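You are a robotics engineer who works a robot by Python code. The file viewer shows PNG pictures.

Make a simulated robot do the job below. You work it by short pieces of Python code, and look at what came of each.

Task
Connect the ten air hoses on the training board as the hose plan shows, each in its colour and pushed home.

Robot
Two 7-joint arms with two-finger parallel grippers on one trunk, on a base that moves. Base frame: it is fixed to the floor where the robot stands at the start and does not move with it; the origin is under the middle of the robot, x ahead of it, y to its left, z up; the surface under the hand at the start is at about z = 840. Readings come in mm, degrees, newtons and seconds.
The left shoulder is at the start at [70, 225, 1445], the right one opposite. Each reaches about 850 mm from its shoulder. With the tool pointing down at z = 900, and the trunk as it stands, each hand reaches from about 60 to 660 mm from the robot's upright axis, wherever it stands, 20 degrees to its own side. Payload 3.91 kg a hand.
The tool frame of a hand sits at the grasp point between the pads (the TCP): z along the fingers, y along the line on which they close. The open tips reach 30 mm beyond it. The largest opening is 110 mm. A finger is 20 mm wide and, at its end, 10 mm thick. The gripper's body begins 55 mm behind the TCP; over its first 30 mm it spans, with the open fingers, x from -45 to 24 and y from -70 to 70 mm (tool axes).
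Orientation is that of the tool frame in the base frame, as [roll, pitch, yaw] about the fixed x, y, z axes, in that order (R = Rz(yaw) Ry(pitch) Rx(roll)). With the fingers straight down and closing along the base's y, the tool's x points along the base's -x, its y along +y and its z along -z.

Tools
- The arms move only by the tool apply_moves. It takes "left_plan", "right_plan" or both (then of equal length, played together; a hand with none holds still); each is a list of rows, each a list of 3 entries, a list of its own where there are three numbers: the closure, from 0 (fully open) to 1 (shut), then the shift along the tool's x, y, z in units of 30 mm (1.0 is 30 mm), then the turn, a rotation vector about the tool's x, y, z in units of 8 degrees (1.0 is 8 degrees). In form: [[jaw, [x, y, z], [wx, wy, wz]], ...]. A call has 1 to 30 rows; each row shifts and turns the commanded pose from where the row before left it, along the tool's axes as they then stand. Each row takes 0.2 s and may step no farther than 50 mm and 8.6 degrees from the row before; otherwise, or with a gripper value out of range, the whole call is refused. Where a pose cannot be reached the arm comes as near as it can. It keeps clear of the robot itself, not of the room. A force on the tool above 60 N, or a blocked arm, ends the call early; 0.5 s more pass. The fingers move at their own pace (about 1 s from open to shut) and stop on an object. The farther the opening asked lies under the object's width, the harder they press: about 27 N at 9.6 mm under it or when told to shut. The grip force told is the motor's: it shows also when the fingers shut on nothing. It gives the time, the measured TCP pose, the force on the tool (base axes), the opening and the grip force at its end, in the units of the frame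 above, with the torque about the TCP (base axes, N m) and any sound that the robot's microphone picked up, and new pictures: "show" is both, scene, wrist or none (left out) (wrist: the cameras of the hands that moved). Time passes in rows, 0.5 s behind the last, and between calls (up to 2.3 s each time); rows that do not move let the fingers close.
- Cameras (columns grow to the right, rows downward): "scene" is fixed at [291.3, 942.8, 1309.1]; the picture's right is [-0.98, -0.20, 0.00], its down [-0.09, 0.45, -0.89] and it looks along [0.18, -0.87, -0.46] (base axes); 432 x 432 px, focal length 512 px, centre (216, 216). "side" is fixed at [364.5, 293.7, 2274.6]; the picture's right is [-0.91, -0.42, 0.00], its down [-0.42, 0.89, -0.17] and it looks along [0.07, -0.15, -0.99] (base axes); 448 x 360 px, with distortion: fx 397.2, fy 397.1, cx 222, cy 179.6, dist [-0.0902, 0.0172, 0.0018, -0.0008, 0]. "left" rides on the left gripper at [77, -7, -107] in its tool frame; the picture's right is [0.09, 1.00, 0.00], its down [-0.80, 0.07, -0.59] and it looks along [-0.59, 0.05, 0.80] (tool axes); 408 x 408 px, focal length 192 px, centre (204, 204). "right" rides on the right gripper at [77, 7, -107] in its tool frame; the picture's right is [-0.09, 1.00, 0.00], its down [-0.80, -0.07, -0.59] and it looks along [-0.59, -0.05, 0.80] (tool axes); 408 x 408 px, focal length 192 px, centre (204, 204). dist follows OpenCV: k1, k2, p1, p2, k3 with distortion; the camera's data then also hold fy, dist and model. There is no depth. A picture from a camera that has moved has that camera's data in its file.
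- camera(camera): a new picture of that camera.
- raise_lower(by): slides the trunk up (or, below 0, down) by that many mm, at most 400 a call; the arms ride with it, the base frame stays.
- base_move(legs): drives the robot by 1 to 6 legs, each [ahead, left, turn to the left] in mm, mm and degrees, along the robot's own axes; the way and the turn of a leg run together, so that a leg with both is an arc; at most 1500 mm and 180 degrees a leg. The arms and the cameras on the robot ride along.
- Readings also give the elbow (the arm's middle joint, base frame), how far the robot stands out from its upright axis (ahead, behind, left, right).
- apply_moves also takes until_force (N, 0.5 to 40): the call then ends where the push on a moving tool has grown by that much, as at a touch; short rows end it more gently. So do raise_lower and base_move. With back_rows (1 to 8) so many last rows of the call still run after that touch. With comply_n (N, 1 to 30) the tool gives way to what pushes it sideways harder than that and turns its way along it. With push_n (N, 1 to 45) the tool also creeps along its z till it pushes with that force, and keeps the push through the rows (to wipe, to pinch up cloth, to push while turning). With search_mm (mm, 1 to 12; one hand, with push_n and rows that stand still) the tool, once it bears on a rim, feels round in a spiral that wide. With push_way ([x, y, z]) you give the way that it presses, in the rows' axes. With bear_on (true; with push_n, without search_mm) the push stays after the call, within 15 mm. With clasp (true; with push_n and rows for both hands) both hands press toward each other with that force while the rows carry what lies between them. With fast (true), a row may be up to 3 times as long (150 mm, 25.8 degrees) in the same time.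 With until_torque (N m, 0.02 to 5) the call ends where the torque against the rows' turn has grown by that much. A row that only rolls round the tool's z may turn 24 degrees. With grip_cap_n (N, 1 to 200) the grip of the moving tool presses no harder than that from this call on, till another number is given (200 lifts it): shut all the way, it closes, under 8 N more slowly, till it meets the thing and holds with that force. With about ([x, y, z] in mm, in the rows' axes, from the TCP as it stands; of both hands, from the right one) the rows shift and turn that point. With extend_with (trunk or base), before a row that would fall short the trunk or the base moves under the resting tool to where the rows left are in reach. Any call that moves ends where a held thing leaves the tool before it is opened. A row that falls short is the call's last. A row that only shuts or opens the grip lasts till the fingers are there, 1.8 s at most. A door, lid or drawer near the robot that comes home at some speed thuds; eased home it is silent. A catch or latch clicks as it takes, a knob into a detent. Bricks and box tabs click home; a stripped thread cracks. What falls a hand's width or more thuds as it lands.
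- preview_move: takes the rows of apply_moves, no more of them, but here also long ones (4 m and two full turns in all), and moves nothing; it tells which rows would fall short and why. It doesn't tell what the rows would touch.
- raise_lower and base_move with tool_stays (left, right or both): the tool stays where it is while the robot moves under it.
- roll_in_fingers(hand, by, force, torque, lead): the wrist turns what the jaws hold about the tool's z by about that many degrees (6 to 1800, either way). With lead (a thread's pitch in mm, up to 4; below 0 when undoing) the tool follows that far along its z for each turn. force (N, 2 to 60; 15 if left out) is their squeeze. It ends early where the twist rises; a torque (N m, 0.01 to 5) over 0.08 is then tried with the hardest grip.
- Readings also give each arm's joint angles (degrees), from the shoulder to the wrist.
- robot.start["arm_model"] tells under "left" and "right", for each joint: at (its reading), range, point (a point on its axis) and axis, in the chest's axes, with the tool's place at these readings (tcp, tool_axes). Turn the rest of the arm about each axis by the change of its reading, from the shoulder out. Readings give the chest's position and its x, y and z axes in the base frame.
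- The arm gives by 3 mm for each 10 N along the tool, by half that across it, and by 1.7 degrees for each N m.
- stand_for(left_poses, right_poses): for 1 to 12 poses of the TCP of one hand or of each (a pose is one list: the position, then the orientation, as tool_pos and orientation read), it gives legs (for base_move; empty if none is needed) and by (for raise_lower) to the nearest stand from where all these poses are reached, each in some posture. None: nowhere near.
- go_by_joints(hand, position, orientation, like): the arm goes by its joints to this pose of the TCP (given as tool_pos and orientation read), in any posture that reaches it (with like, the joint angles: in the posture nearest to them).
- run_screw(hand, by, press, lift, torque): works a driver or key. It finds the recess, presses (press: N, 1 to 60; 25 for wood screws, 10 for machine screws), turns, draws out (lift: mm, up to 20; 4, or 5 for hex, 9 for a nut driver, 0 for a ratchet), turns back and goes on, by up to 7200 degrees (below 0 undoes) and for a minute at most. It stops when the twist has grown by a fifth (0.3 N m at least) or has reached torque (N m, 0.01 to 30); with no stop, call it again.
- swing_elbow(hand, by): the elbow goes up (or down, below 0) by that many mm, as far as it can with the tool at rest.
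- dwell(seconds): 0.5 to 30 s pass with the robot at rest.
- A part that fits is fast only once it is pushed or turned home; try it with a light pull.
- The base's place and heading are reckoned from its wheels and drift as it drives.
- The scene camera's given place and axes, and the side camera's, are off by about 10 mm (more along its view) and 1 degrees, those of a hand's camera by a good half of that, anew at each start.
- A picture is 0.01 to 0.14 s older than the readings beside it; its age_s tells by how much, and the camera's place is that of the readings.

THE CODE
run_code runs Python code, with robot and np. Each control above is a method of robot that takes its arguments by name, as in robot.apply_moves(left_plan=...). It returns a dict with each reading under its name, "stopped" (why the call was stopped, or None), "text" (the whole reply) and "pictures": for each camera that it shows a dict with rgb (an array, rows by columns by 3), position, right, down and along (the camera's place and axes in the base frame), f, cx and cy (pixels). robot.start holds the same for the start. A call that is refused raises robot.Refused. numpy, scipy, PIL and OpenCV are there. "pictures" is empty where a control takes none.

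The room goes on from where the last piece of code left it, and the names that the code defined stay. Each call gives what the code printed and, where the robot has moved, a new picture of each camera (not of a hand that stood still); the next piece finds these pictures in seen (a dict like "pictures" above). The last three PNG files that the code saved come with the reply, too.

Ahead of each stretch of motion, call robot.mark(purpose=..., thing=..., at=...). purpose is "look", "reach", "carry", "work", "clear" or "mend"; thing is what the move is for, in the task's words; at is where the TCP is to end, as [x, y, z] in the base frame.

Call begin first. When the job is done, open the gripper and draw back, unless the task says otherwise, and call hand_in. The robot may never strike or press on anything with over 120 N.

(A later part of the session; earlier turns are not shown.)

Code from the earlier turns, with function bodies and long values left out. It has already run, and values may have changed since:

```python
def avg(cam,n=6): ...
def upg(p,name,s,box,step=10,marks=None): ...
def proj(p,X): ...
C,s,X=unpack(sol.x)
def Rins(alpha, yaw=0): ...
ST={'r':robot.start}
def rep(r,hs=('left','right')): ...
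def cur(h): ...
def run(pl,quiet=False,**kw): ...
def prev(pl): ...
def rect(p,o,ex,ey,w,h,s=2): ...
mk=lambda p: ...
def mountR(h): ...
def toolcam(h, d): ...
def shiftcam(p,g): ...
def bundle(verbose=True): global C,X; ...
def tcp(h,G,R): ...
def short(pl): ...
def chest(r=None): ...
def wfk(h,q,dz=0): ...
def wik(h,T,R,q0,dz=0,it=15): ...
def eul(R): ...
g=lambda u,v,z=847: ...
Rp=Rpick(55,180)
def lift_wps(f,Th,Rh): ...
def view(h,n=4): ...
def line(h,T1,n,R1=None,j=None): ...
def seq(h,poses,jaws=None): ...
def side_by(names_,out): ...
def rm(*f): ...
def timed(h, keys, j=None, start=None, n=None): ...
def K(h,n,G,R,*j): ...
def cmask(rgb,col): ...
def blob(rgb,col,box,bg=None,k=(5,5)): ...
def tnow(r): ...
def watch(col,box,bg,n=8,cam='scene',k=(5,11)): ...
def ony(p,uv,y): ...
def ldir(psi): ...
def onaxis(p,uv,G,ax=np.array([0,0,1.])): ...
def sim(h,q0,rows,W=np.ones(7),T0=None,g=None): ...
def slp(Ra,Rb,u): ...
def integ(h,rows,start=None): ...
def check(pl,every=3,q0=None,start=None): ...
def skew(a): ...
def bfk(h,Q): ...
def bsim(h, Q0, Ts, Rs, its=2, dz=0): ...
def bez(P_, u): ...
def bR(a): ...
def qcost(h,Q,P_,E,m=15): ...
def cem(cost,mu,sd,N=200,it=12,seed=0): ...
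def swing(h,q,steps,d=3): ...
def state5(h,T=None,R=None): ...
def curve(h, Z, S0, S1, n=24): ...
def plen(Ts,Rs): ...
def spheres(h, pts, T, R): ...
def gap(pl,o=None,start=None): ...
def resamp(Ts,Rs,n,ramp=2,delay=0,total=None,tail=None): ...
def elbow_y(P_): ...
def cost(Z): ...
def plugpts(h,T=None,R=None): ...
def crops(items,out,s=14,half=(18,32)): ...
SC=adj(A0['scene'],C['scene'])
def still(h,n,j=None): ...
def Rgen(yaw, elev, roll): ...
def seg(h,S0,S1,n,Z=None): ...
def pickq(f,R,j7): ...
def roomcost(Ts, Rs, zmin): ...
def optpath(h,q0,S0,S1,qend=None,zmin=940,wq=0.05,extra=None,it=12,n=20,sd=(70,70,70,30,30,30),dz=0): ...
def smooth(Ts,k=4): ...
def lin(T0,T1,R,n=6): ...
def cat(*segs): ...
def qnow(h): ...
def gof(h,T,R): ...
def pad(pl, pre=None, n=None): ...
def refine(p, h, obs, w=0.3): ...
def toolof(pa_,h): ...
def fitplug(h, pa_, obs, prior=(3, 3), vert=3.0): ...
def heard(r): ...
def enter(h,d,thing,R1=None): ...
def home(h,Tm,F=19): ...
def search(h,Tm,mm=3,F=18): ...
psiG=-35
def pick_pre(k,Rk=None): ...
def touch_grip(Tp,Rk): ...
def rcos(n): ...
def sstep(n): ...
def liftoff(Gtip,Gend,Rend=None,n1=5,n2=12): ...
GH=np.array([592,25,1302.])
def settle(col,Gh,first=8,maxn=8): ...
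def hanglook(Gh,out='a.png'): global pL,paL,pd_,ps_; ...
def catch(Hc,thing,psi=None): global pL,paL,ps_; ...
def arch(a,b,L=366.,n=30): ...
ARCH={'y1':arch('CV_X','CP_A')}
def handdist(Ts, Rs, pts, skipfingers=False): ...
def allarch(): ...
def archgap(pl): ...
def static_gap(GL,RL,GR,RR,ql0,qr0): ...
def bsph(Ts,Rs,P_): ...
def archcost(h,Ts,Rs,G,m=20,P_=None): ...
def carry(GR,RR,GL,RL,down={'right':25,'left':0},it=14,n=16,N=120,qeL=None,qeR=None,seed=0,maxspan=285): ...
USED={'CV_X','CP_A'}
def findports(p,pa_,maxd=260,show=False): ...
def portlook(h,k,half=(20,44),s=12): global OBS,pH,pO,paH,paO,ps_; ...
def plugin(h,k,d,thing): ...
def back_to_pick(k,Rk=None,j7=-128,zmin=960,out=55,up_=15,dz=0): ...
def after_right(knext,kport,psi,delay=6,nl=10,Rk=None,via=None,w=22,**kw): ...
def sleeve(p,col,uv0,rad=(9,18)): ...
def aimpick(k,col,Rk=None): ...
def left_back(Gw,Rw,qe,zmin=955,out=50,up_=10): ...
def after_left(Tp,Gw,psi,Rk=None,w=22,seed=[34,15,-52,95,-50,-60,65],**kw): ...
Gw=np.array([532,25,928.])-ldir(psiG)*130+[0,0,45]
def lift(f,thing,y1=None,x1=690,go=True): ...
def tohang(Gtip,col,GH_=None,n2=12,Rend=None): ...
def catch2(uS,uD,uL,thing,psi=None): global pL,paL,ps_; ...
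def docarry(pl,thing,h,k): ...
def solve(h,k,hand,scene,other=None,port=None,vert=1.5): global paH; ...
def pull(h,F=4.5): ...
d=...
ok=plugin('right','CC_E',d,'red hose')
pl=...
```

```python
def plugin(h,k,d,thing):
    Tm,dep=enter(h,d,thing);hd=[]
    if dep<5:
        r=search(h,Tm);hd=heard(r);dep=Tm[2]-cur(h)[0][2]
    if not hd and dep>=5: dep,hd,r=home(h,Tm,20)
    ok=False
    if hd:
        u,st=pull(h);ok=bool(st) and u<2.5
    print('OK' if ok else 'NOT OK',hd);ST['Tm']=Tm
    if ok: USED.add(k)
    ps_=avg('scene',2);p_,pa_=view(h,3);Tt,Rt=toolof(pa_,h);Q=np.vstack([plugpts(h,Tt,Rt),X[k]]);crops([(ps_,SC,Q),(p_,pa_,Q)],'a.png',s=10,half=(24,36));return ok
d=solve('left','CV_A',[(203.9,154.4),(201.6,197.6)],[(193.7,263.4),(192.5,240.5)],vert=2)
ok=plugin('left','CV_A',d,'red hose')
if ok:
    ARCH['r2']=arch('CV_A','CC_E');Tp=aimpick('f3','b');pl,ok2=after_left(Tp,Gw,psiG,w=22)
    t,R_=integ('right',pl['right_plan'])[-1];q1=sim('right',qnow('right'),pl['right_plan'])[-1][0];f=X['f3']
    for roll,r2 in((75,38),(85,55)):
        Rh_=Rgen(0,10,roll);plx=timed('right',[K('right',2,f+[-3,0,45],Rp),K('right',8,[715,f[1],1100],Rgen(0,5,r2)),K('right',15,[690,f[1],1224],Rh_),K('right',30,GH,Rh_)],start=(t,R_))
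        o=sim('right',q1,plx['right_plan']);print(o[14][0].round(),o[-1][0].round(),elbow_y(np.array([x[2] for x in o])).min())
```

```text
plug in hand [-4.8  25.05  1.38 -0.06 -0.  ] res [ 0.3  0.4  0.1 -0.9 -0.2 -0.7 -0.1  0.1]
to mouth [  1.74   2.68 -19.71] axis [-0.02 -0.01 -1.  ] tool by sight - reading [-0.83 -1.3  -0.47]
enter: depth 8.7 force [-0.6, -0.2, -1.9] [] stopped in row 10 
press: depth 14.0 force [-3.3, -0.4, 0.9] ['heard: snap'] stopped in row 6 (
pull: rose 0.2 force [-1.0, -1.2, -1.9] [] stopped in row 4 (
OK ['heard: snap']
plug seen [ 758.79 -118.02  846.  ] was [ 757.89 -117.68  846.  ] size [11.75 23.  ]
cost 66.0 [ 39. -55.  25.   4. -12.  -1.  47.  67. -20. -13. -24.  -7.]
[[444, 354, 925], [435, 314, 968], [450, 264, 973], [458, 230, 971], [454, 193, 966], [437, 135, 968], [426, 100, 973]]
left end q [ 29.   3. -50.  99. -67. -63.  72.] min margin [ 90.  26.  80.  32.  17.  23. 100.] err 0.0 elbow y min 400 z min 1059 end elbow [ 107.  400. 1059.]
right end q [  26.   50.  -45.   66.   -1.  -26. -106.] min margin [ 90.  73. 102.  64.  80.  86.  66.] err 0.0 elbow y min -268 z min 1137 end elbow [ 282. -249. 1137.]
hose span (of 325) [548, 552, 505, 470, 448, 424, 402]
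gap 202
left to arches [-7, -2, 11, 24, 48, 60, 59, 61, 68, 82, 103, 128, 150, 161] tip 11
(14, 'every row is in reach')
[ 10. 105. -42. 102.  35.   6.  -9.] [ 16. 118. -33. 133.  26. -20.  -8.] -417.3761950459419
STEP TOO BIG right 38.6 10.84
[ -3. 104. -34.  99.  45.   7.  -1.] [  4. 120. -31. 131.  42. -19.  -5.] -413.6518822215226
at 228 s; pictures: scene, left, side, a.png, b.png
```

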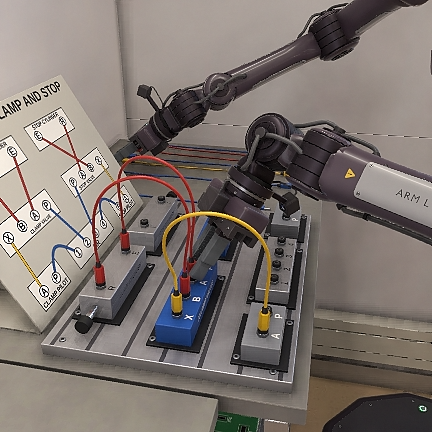

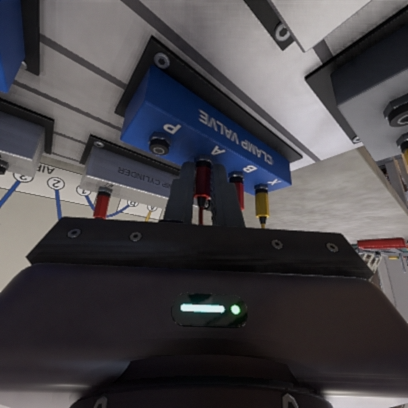

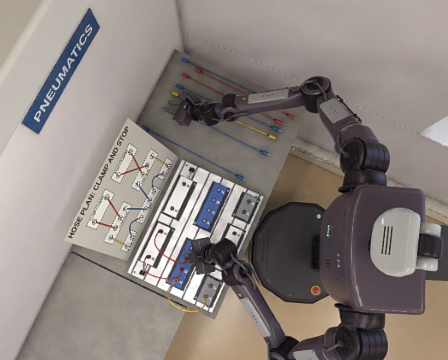

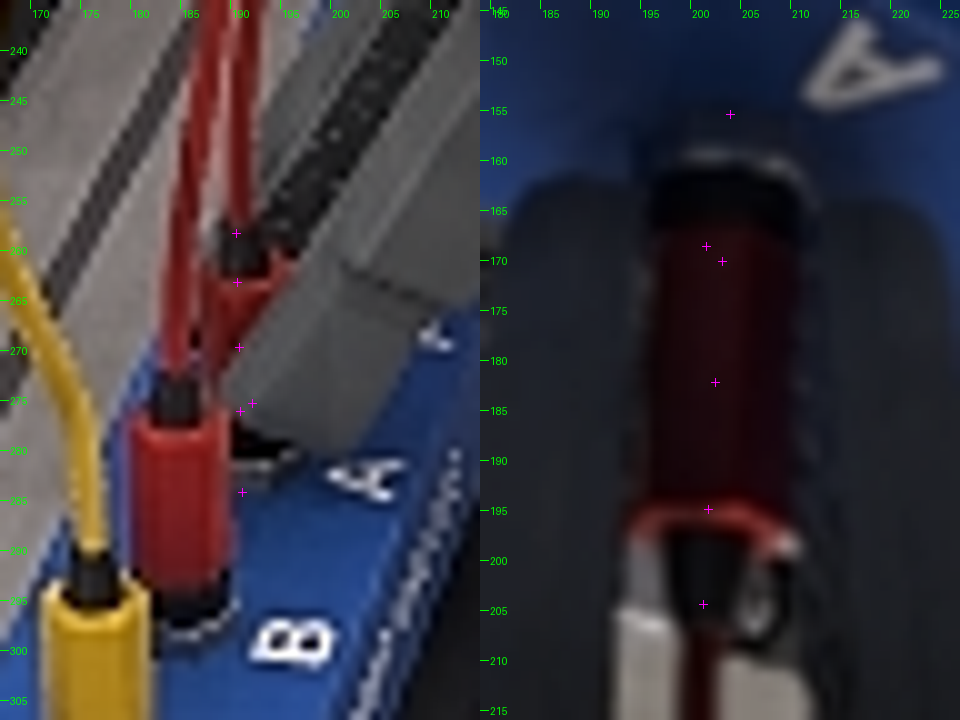

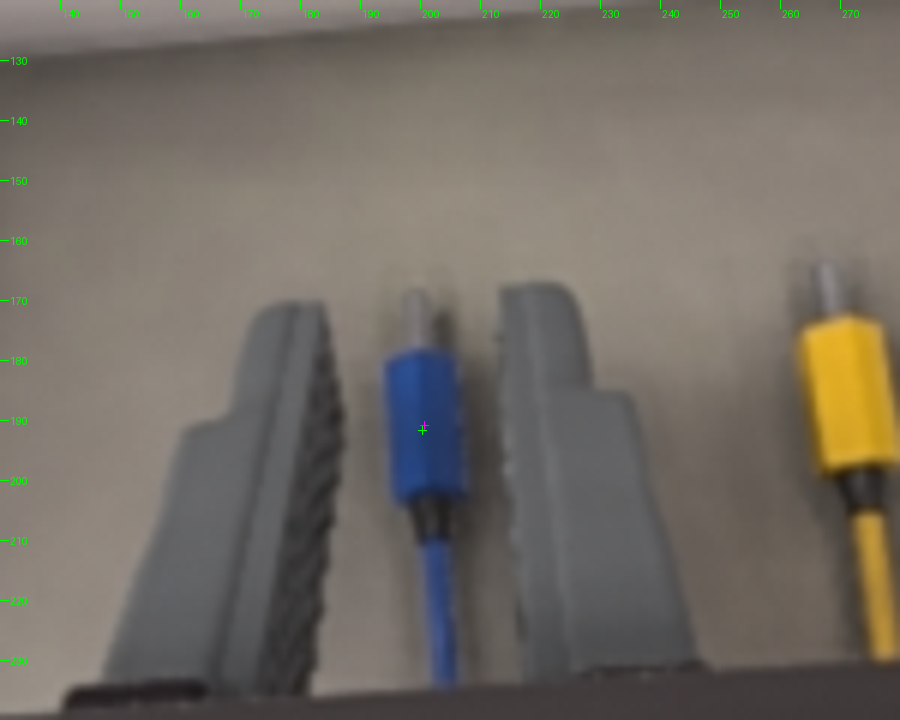

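```python
robot.mark(purpose='reach',thing='blue hose',at=list(Tp))
r=robot.swing_elbow(hand='right',by=-72);rep(r,['right'])
Tp=aimpick('f3','b');pl,ok2=after_left(Tp,Gw,psiG,w=22)
if ok2 and r['right_joint angles'][6]<-122:
    robot.mark(purpose='clear',thing='red hose',at=list(tcp('left',Gw,Rins(35,psiG))))
    r=run(pl)
    robot.mark(purpose='reach',thing='blue hose',at=list(Tp))
    r=touch_grip(Tp,Rp)
    p,pa=view('right',3);upg(p,'a.png',8,(165,145,250,235))
    if 11.3<r['right_gripper_width']<13.8:
        if lift(X['f3'],'blue hose'):
            ps_=avg('scene',2);upg(ps_,'b.png',4,(100,0,340,240),marks=proj(SC,[[x,X['f3'][1],840] for x in range(500,700,50)]))
```

```text
t 229.2 stopped None chest [-27.4, 113.9, 1313.5]
right pos=[730.7, -119.3, 897.9] orient=[-179.9, -54.5, 0.2] force=[-0.1, -0.1, -0.2] torque=[-0.03, 0.0, 0.02] width=21.6 force=0.0 joint =[11.1, 36.7, -9.3, 73.5, -6.7, -31.2, -133.7] elbow=[232.9, -215.6, 1077.8]
plug seen [ 758.81 -117.94  846.  ] was [ 757.89 -117.68  846.  ] size [12.   22.75]
cost 66.0 [ 39. -27.  18.   5. -10.  -0.  21.  58. -12. -11. -24. -12.]
[[444, 354, 925], [434, 319, 967], [446, 275, 972], [449, 241, 971], [444, 201, 968], [432, 137, 970], [426, 100, 973]]
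left end q [ 28.   2. -49. 100. -67. -65.  69.] min margin [ 90.  25.  82.  30.  17.  23. 103.] err 0.0 elbow y min 393 z min 1054 end elbow [ 103.  393. 1054.]
right end q [  15.   34.  -12.   66.   -4.  -27. -136.] min margin [ 77.  57. 135.  64.  77.  84.  36.] err 0.0 elbow y min -219 z min 1076 end elbow [ 244. -204. 1076.]
hose span (of 325) [548, 552, 511, 481, 460, 434, 404]
gap 185
left to arches [-7, -2, 11, 20, 39, 56, 56, 59, 66, 80, 101, 127, 149, 161] tip 12
(14, 'every row is in reach')
t 232.8 stopped None chest [-26.3, 112.5, 1314.1]
left pos=[413.0, 108.8, 990.9] orient=[179.7, 35.2, 144.9] force=[0.9, -0.4, -0.9] torque=[0.02, -0.02, 0.03] width=40.0 force=0.1 joint =[27.4, 1.8, -48.7, 99.4, -64.9, -65.0, 67.5] elbow=[98.3, 395.9, 1054.5]
right pos=[741.9, -118.1, 872.7] orient=[-179.6, -55.0, 0.0] force=[0.7, 0.7, 0.1] torque=[-0.01, 0.0, 0.02] width=21.6 force=0.0 joint =[14.8, 34.6, -12.6, 65.7, -4.0, -26.5, -135.4] elbow=[241.1, -202.9, 1077.3]
  | left joints allow a turn about the tool's z of: [320.0, -70.0]
  | right joints allow a turn about the tool's z of: [360.0, -130.0]
t 235.4 stopped None chest [-27.7, 113.8, 1314.5]
right pos=[740.5, -119.7, 864.8] orient=[179.9, -55.3, -0.3] force=[-1.0, 0.1, 0.9] torque=[-0.01, 0.0, 0.03] width=12.7 force=26.7 joint =[15.3, 34.2, -13.5, 63.9, -2.7, -25.4, -135.6] elbow=[244.7, -198.8, 1078.2]
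  | right joints allow a turn about the tool's z of: [360.0, -130.0]
  | a touch in row 6; it went on from row 7
right end q [ 12.  29.  43.  98. -62.  -8. -70.] min margin [ 71.  52. 104.  46.  22.  81.  37.] err 0.0 elbow y min -239 z min 1068 end elbow [ 229. -201. 1068.]
gap 186 wall -313.0
(15, 'every row is in reach')
t 238.9 stopped None chest [-26.9, 112.7, 1315.2]
right pos=[673.8, -134.4, 1227.6] orient=[-90.4, -18.3, -56.5] force=[0.2, -0.2, 0.2] torque=[0.01, 0.01, -0.02] width=12.7 force=26.9 joint =[12.5, 28.7, 42.7, 98.6, -61.6, -8.4, -70.0] elbow=[230.4, -196.4, 1068.8]
  | right joints allow a turn about the tool's z of: [250.0, -140.0]
at 239 s; pictures: scene, right, left, side, a.png, b.png
```

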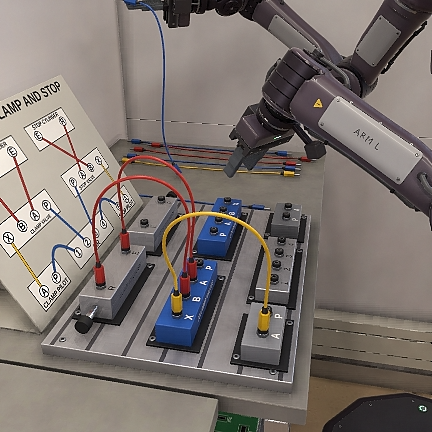

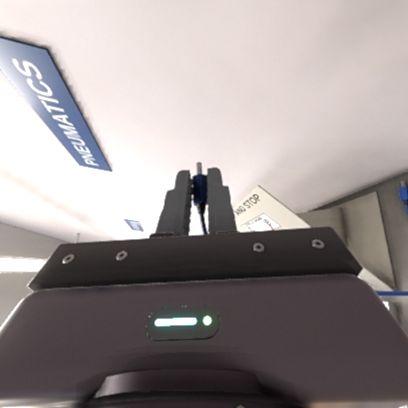

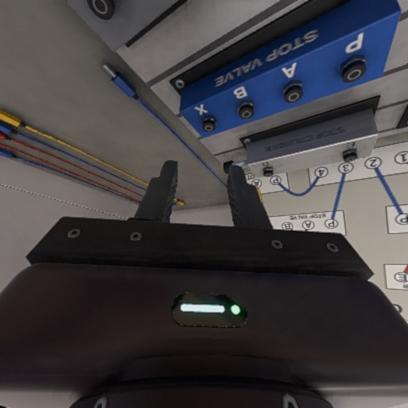

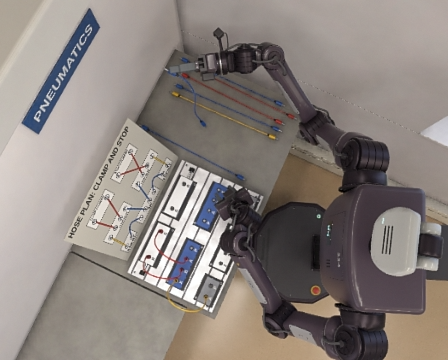

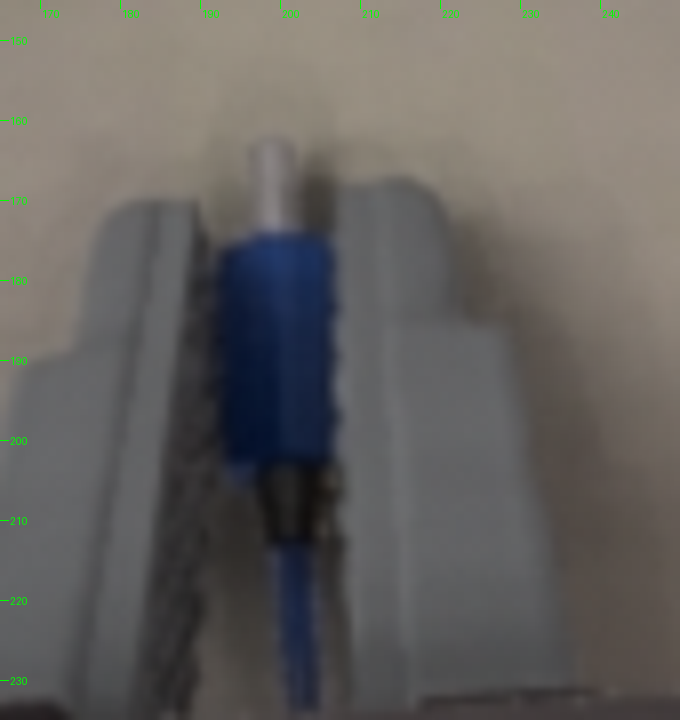

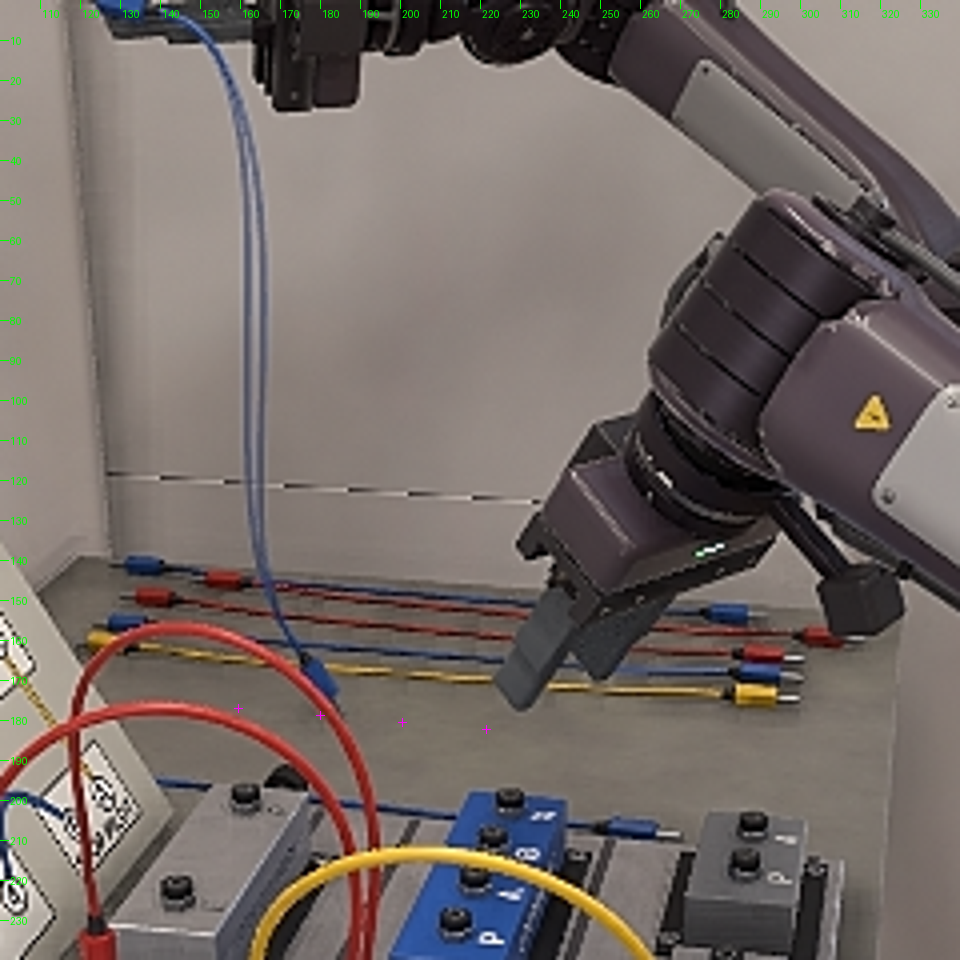

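```python
tohang(np.array([590,-125,841.]),'b')
```

```text
right end q [ 12.  21.  33. 131. -62. -29. -49.] min margin [ 75.  44.  98.  13.  17.  86. 103.] err 0.0 elbow y min -210 z min 1048 end elbow [ 219. -164. 1048.]
gap 201 wall -283.0
(17, 'every row is in reach')
t 244.6 stopped None chest [-27.9, 113.3, 1315.3]
right pos=[575.8, 3.3, 1305.7] orient=[-90.5, -17.8, -56.2] force=[-0.7, -0.1, -0.8] torque=[-0.01, -0.03, 0.0] width=12.7 force=27.1 joint =[12.2, 21.7, 33.1, 130.5, -62.0, -29.3, -48.7] elbow=[219.4, -164.4, 1049.1]
  | right joints allow a turn about the tool's z of: [230.0, -140.0]
t 252.8 motion 2.5
scene [192.1 168.9]
side [204.4 162.1]
left [198.4 190.9]
at 253 s; pictures: scene, right, side, a.png
```

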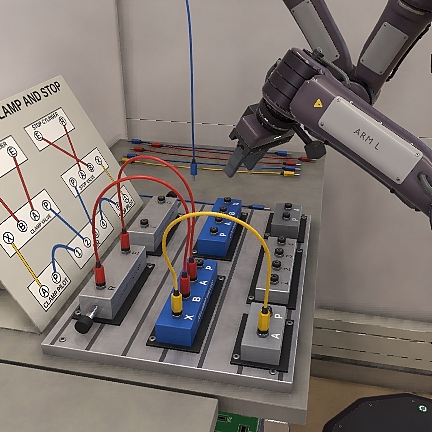

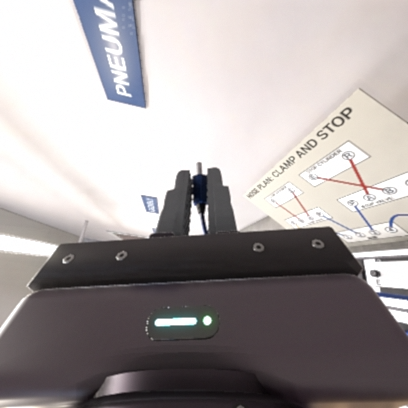

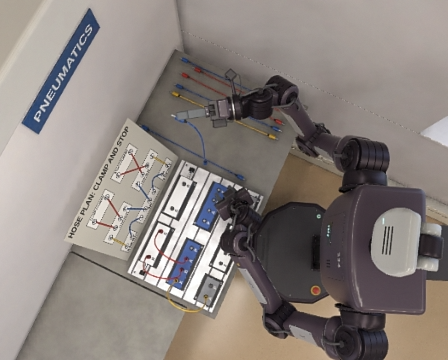

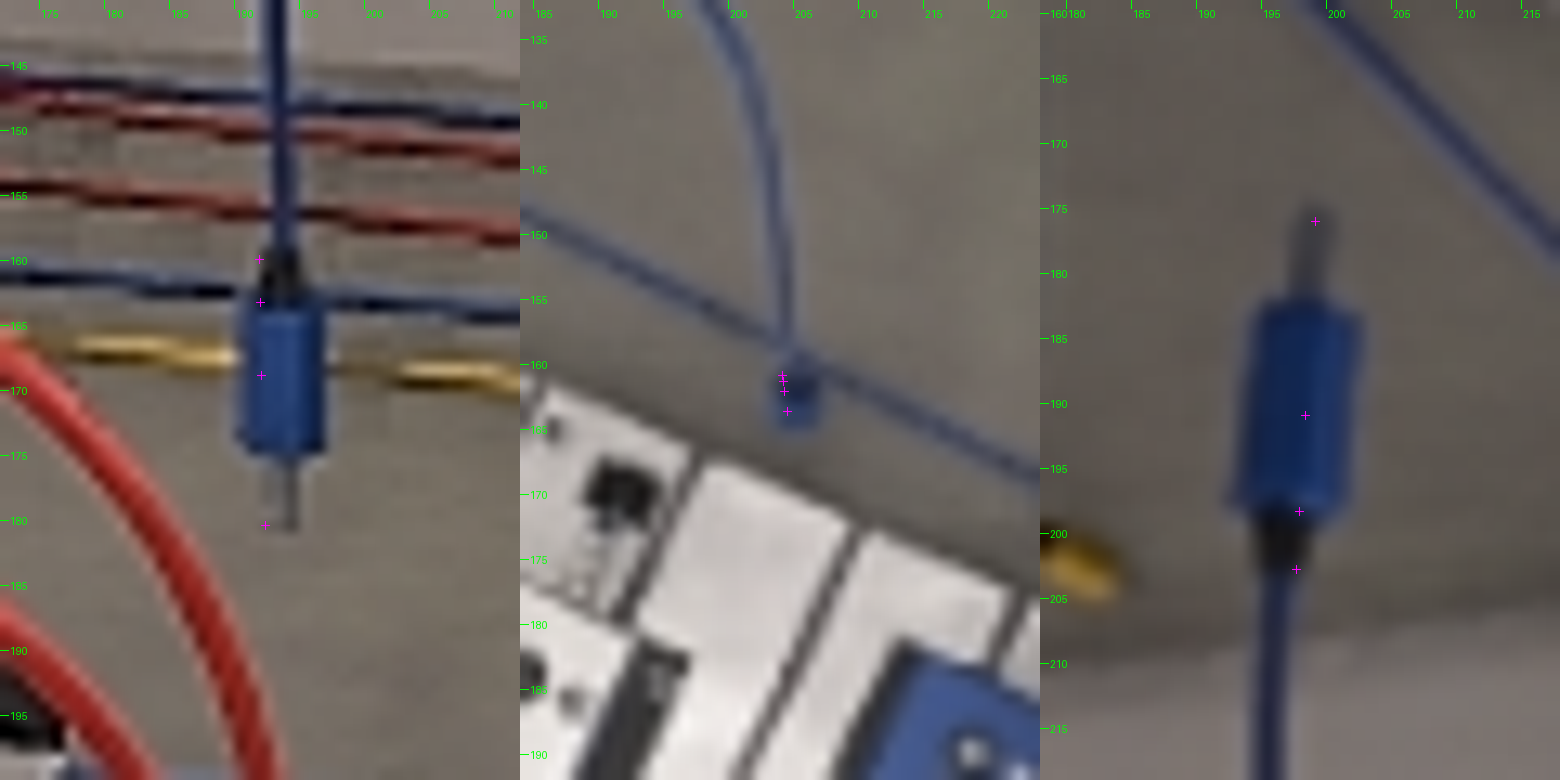

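```python
catch2((193.7,169.0),(205.1,162.2),(197.7,190.6),'blue hose',psi=-25)
for pr in(40,55,70):
  for W,psi in [((285,490,985),0),((290,470,985),-10),((280,520,985),-15)]:
    print(pr,W,psi,static_gap(np.array(W),Rins(35,psi),X['A1']+[0,0,12],Rins(35,pr),[0,30,-20,120,-40,-60,70],[10,0,-30,110,-30,-70,30]))
for psi in(-10,0,10,20): print(psi,handdist(tcp('left',X['CP_P']+[0,0,12],Rins(35,psi)),Rins(35,psi),allarch()).round(),handdist(tcp('left',X['CP_P']+[0,0,45],Rins(35,psi)),Rins(35,psi),allarch()).round())
```

```text
refined ['SV_A', 'SV_B', 'SV_P', 'SV_X'] [ 0.2   0.05  0.3   0.01 -0.03  0.09]
plug [528.74  27.88 928.68] [-0.3 -0.4 -0.   0.8 -0.2 -0.3] reading - sight [ 2.26 -0.66  0.32]
left end q [ 42. -12. -64.  66. -34. -57.  60.] min margin [ 95.  11.  83.  48.  26.  50. 106.] err 0.0 elbow y min 338 z min 1059 end elbow [ 173.  338. 1107.]
139 (9, 'every row is in reach')
t 255.6 stopped None chest [-27.4, 112.8, 1315.3]
left pos=[513.7, 33.8, 947.1] orient=[179.9, 34.7, 154.8] force=[-1.0, -0.9, -0.4] torque=[0.0, 0.0, -0.04] width=11.2 force=27.1 joint =[41.7, -12.9, -63.1, 65.6, -33.9, -57.0, 58.7] elbow=[173.6, 338.9, 1103.9]
  | left joints allow a turn about the tool's z of: [180.0, 0.0]
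plug in hand by sight [-6.75  0.62 24.78]
40 (285, 490, 985) 0 (92, 37, 103, array([-15.,  40.,  14., 132., -76., -41.,  80.]), array([ 21.,  20., -72., 110.,  10., -76.,  46.]))
40 (290, 470, 985) -10 (84, 28, 103, array([-13.,  42.,  12., 130., -77., -35.,  74.]), array([ 21.,  20., -72., 110.,  10., -76.,  46.]))
40 (280, 520, 985) -15 (134, 65, 103, array([-16.,  46.,  20., 124., -77., -24.,  64.]), array([ 21.,  20., -72., 110.,  10., -76.,  46.]))
55 (285, 490, 985) 0 (108, 37, 102, array([-15.,  40.,  14., 132., -76., -41.,  80.]), array([  8.,  18., -53., 112., -11., -68.,  35.]))
55 (290, 470, 985) -10 (100, 28, 102, array([-13.,  42.,  12., 130., -77., -35.,  74.]), array([  8.,  18., -53., 112., -11., -68.,  35.]))
55 (280, 520, 985) -15 (151, 65, 102, array([-16.,  46.,  20., 124., -77., -24.,  64.]), array([  8.,  18., -53., 112., -11., -68.,  35.]))
70 (285, 490, 985) 0 (124, 37, 98, array([-15.,  40.,  14., 132., -76., -41.,  80.]), array([ -2.,   8., -33., 110., -36., -65.,  23.]))
70 (290, 470, 985) -10 (116, 28, 98, array([-13.,  42.,  12., 130., -77., -35.,  74.]), array([ -2.,   8., -33., 110., -36., -65.,  23.]))
70 (280, 520, 985) -15 (168, 65, 98, array([-16.,  46.,  20., 124., -77., -24.,  64.]), array([ -2.,   8., -33., 110., -36., -65.,  23.]))
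-10 1.0 3.0
0 4.0 8.0
10 10.0 13.0
20 16.0 16.0
at 256 s; pictures: scene, left, side, a.png
```

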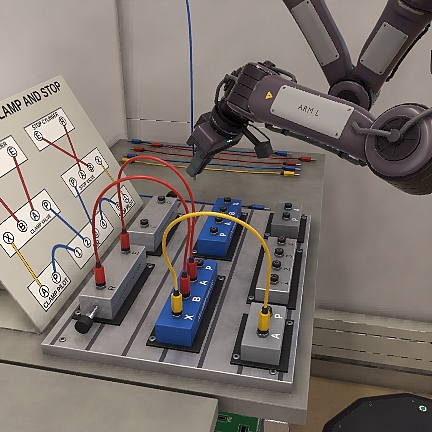

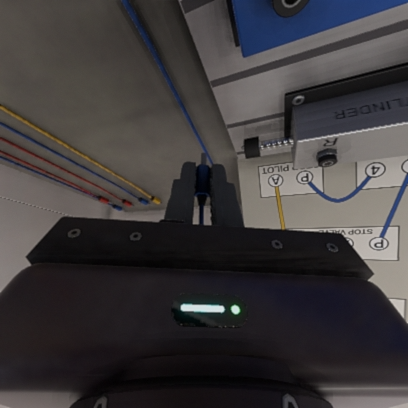

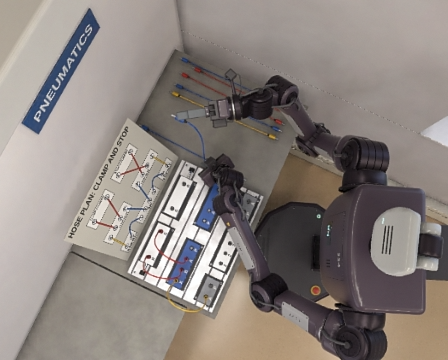

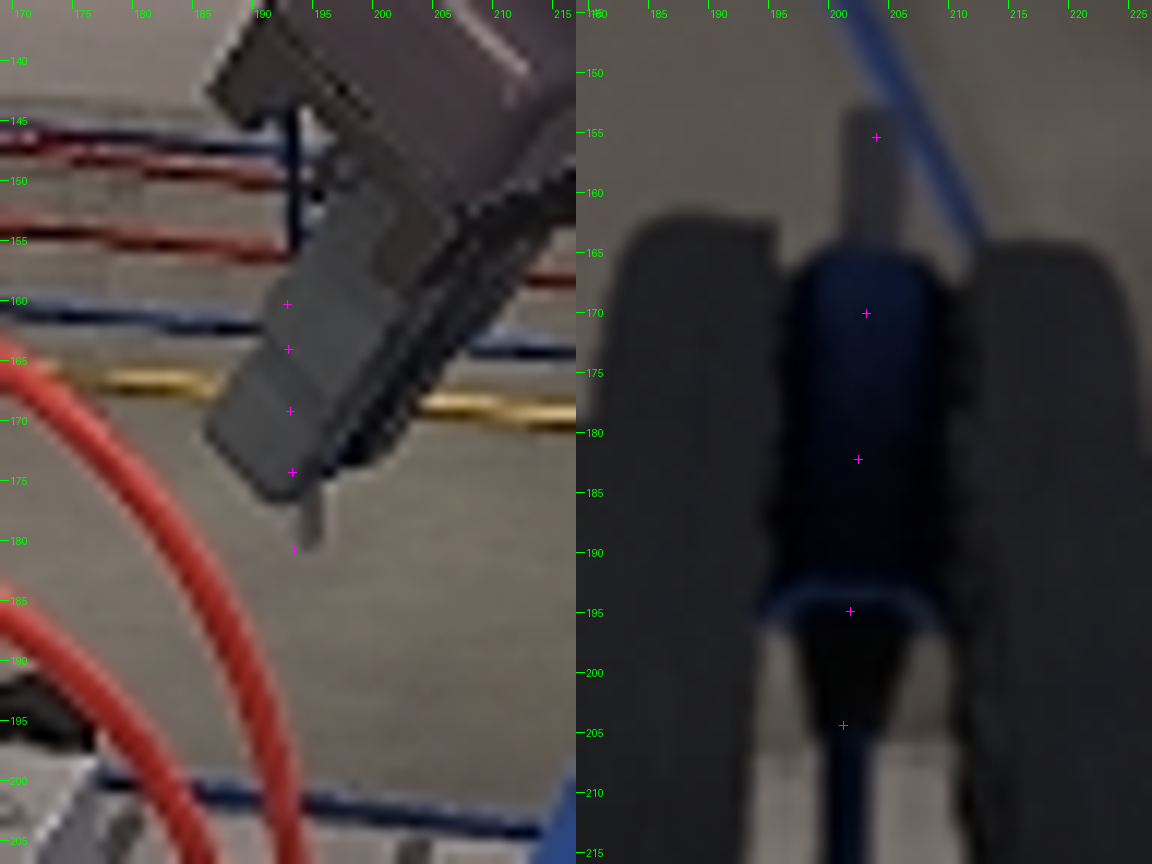

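```python
pl=carry(X['A1']+[0,0,44],Rins(35,45),np.array([275,485,980.]),Rins(35,0),it=18)
```

```text
cost 165.0 [159.  20. -35.  -7.   5.  -4. 192. -69.  -8. -26.   2.  17. -33.   1. 104.  13.  -9.   2. -40. -14. -40. -20.  -0.  -3.]
right [[603, 40, 1283], [622, 95, 1206], [601, 148, 1125], [529, 204, 1056], [429, 265, 1001], [347, 314, 963]]
left [[514, 48, 944], [450, 135, 979], [383, 238, 980], [329, 338, 967], [295, 422, 967], [277, 478, 978]]
right end q [ 15.  19. -65. 116.  13. -78.  31.] min margin [ 77.  35.  82.  14.  23.  26. 124.] err 0.0 elbow y min -161 z min 1031 end elbow [ 215. -123. 1037.]
left end q [-22.  45.  15. 135. -69. -39.  80.] min margin [44. 12. 84.  9. 15. 40. 92.] err 0.0 elbow y min 342 z min 1036 end elbow [-172.  531. 1117.]
hose span (of 325) [319, 276, 242, 240, 243, 235, 213, 189, 179, 180]
gap [133, 128, 127, 124, 131, 144, 152, 157, 158, 156, 148, 137, 123, 108, 94, 83, 78, 78, 80]
right to arches [361, 345, 322, 291, 261, 231, 201, 171, 142, 119, 104, 98, 101, 82, 80, 87, 95, 103, 104] tip 89
left to arches [197, 191, 180, 163, 142, 118, 98, 90, 88, 57, 31, 30, 28, 23, 31, 37, 40, 44, 44] tip 45
(19, 'every row is in reach')
at 256 s; pictures: scene, side
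```

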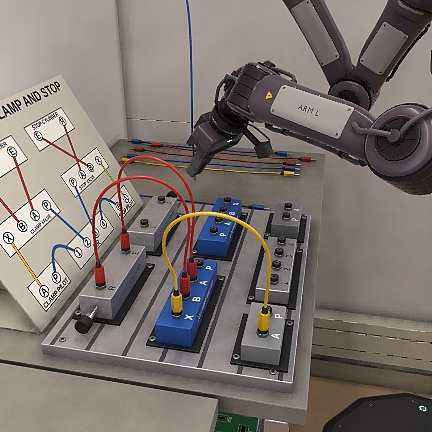

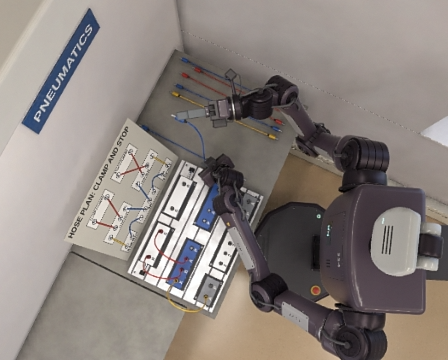

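```python
r=docarry(pl,'blue hose','right','A1')
```

```text
t 260.6 stopped None chest [-29.8, 118.3, 1315.5]
right pos=[318.3, 308.7, 953.3] orient=[180.0, 35.0, -134.9] force=[-0.1, -0.5, 0.1] torque=[0.03, 0.01, 0.0] width=12.7 force=27.2 joint =[14.5, 18.7, -63.9, 115.4, 9.9, -77.9, 33.1] elbow=[214.2, -121.1, 1036.7]
left pos=[253.6, 486.3, 995.6] orient=[-179.5, 35.2, -179.5] force=[0.1, -0.3, -0.8] torque=[0.0, -0.01, 0.04] width=11.1 force=27.2 joint =[-25.0, 53.4, 12.9, 135.5, -61.1, -36.8, 82.1] elbow=[-177.9, 563.0, 1148.8]
  | left joints allow a turn about the tool's z of: [260.0, -100.0]
  | right joints allow a turn about the tool's z of: [150.0, -360.0]
A1 0.63 [196.5 145.8] [1.3 1.2] | A2 0.81 [158.6 128.3] [1.9 1.8] | A3 0.83 [106.  103.8] [3.1 2.6] | A4 0.81 [28.1 67.5] [5.6 4.2] | 
refined [-0.72 -0.48 -1.61  0.09 -0.15  0.03] {'A1': [0.1, 0.2], 'A2': [0.1, 0.0], 'A3': [-0.0, -0.0], 'A4': [-0.2, -0.2]}
scene tip,centre,back,boot,port [[275.4, 265.8], [276.4, 251.0], [276.8, 243.8], [277.1, 238.8], [273.8, 276.2]]
right tip,centre,back,boot,port [[199.0, 163.5], [200.4, 190.0], [201.1, 203.7], [201.7, 213.2], [196.5, 145.9]]
left tip,centre,back,boot,port [[64.2, 140.4], [58.1, 159.1], [55.0, 168.5], [52.9, 175.0], [68.7, 128.1]]
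at 261 s; pictures: scene, right, left, side, a.png
```

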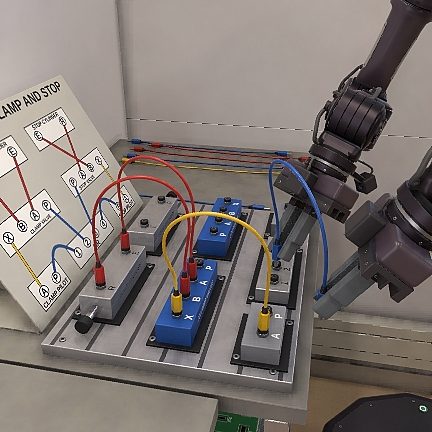

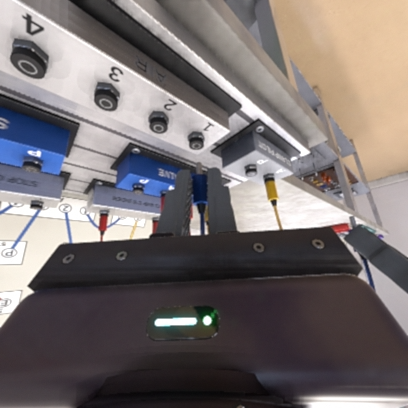

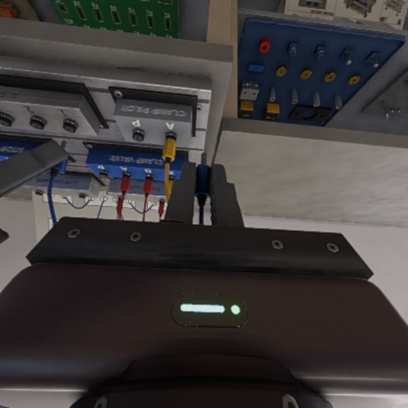

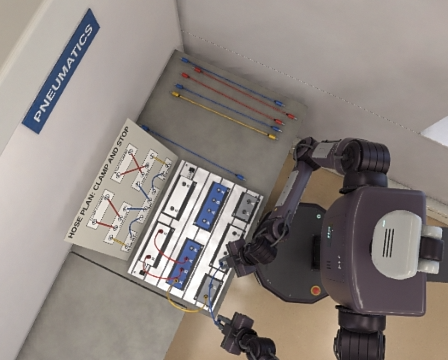

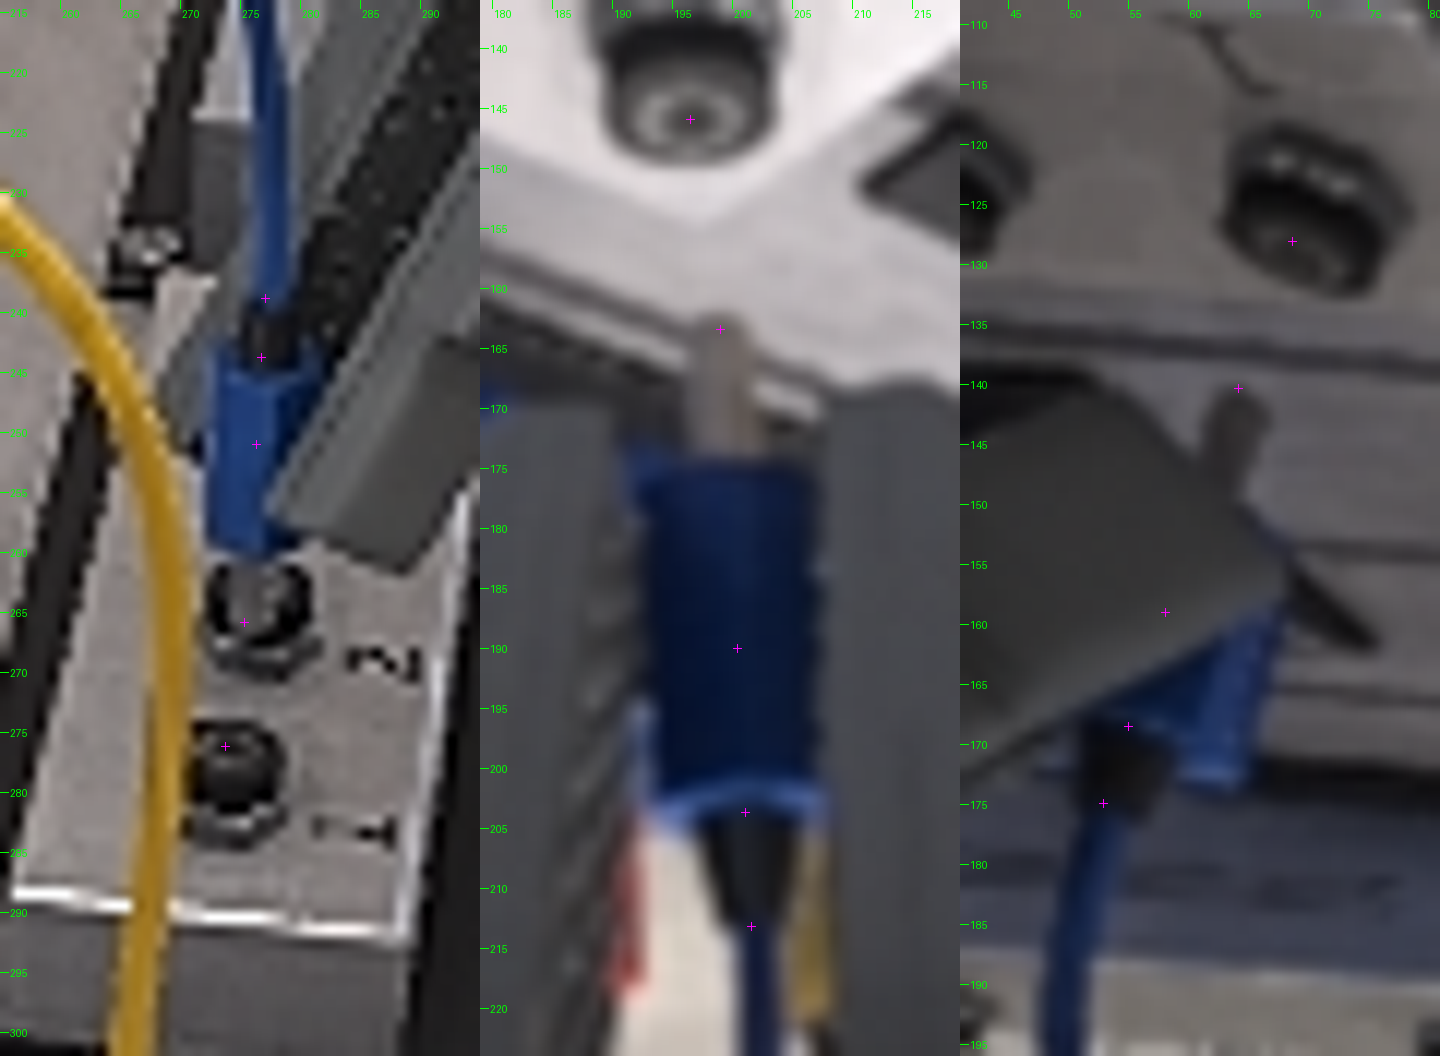

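```python
d=solve('right','A1',[(198.9,162.4),(201.0,204.1)],[(275.7,265.2),(277.2,243.3)],[(25,(64.1,140.3))])
ok=plugin('right','A1',d,'blue hose')
if ok: pl,ok2=after_right('f6','CP_P',10,delay=7,via=[312,412,975])
```

```text
plug in hand [-7.03 25.52 -0.3  -0.07  0.  ] res [-0.1  0.7  0.   0.1  0.   1.2  0.1  0.6 -0.9 -0.2]
to mouth [  1.86  -0.12 -18.59] axis [ 0.  0. -1.] tool by sight - reading [ 0.03 -1.69 -0.47]
enter: depth 1.5 force [-0.6, 2.2, -0.3] [] stopped in row 7 (
t 265.9 stopped stopped in row 2 (right hand): it sank and bears again, or is held from two sides; the commanded pose is now the measured one chest [-29.8, 116.5, 1315.9]
right pos=[319.8, 308.0, 920.7] orient=[-179.5, 37.0, -135.0] force=[-2.1, 0.0, 2.5] torque=[-0.02, 0.12, 0.02] width=12.7 force=27.1 joint =[17.1, 21.5, -70.3, 111.7, 15.0, -71.5, 35.0] elbow=[228.7, -130.1, 1046.0]
  | right joints allow a turn about the tool's z of: [130.0, -350.0]
  | the right tool went since the first touch: [-1.0, -0.1, -10.1]
  | heard: snap
  | stopped in row 2 (right hand): it sank and bears again, or is held from two sides; the commanded pose is now the measured one
moved [ -0.1  -0.6 -12.5] depth 14.007017827563686
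pull: rose 0.1 force [0.0, -1.1, -2.7] [] stopped in row 4 (
OK ['heard: snap']
cost 145.0 [ 62. 110.  28. -22. -10.  -5.  20. -57.  85.   9.  -6.  19.] want [  -3.   45.    9.   82.  -20.  -27. -127.]
[[330, 318, 918], [352, 282, 968], [422, 227, 977], [489, 145, 986], [553, 41, 990], [615, -73, 983], [677, -178, 957], [737, -222, 892]]
right end q [   7.   42.    0.   67.  -15.  -21. -133.] min margin [58. 42. 74. 21. 43. 21. 39.] err 0.0 elbow y min -274 z min 1033 end elbow [ 223. -247. 1100.]
left end q [  2.  43. -26. 128. -50. -64.  88.] min margin [ 41.  63. 121.   7.   9.  51.  67.] err 0.0 elbow y min 536 z min 1083 end elbow [ -89.  546. 1092.]
hose span (of 325) [190, 189, 212, 253, 290, 329, 378, 447, 526, 613, 690, 729]
gap [94, 91, 90, 99, 112, 130, 154, 175, 195, 215, 230, 246, 268, 296, 330, 367, 396, 405, 413, 418, 421, 420, 415, 412] wall -348.0
right to arches [102, 108, 121, 120, 111, 107, 112, 118, 125, 137, 153, 174, 199, 227, 257, 288, 321, 355, 387, 417, 443, 460, 465, 466] tip 118
left to arches [47, 47, 47, 47, 47, 47, 47, 42, 36, 31, 25, 20, 15, 14, 14, 13, 13, 13, 13, 13, 13, 13, 13, 13] tip 37
(24, 'every row is in reach')
at 267 s; pictures: scene, right, side, a.png
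```

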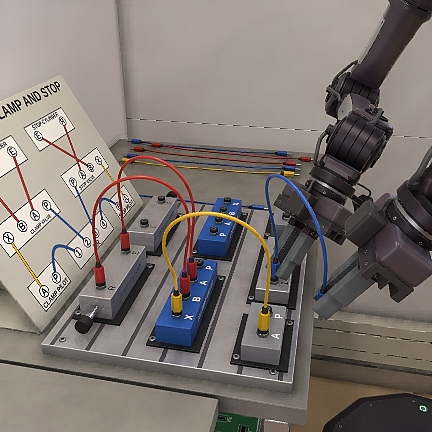

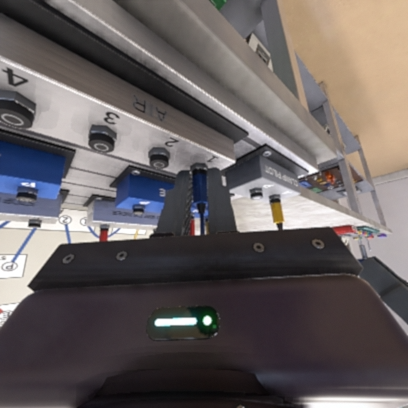

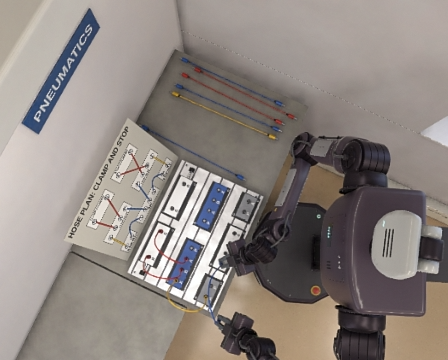

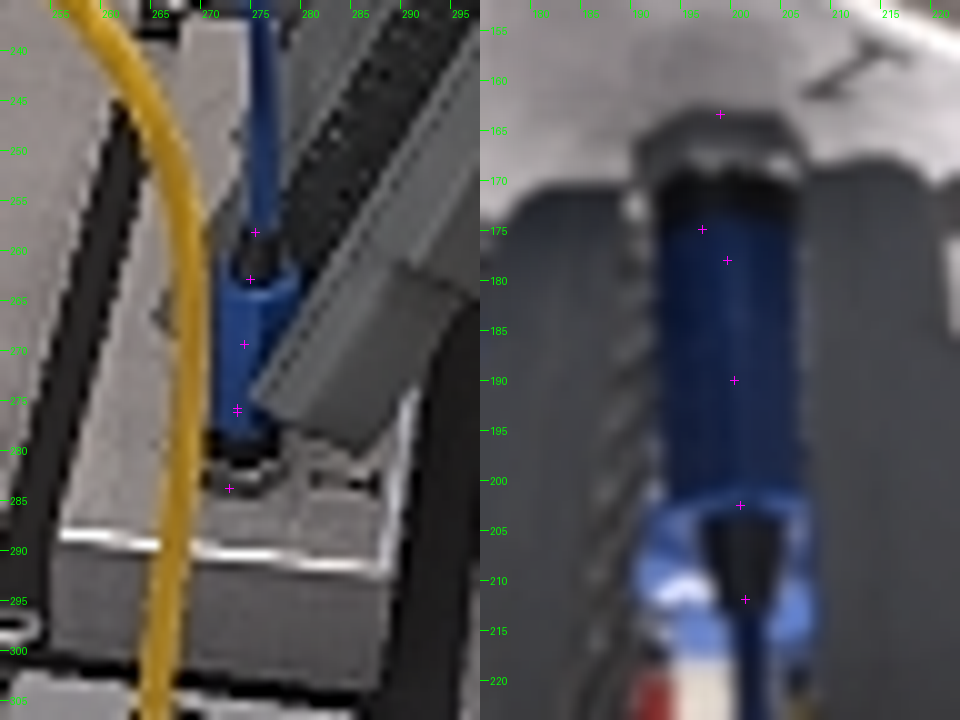

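```python
r=docarry(pl,'blue hose','left','CP_P')
```

```text
t 273.5 stopped None chest [-28.1, 113.5, 1313.4]
right pos=[727.6, -221.7, 900.5] orient=[-179.5, -55.3, -0.4] force=[-0.3, -0.1, -0.2] torque=[0.0, -0.03, 0.0] width=21.5 force=0.1 joint =[6.8, 44.5, -2.4, 67.6, -14.3, -19.8, -129.5] elbow=[224.0, -255.0, 1105.6]
left pos=[314.9, 400.7, 959.5] orient=[-180.0, 35.2, -170.2] force=[-0.6, 0.9, 0.1] torque=[-0.01, 0.01, -0.02] width=11.1 force=27.3 joint =[2.1, 45.0, -26.9, 128.3, -50.2, -63.1, 89.1] elbow=[-89.6, 553.4, 1097.1]
  | left joints allow a turn about the tool's z of: [300.0, -210.0]
  | right joints allow a turn about the tool's z of: [360.0, -80.0]
A2 0.77 [ 52.5 102.8] [1.  0.3] | CP_P 0.75 [205.7 137.7] [ 0.9 -0.5] | 
refined [-0.45  0.11 -0.06 -0.02 -0.09  0.05] {'A2': [0.0, -0.2], 'CP_P': [-0.2, 0.3]}
scene tip,centre,back,boot,port [[269.4, 295.8], [270.4, 279.9], [270.9, 272.0], [271.3, 266.7], [267.0, 308.0]]
left tip,centre,back,boot,port [[204.0, 155.5], [202.5, 182.3], [201.8, 196.1], [201.3, 205.7], [205.5, 138.0]]
at 274 s; pictures: scene, right, left, side, a.png
```

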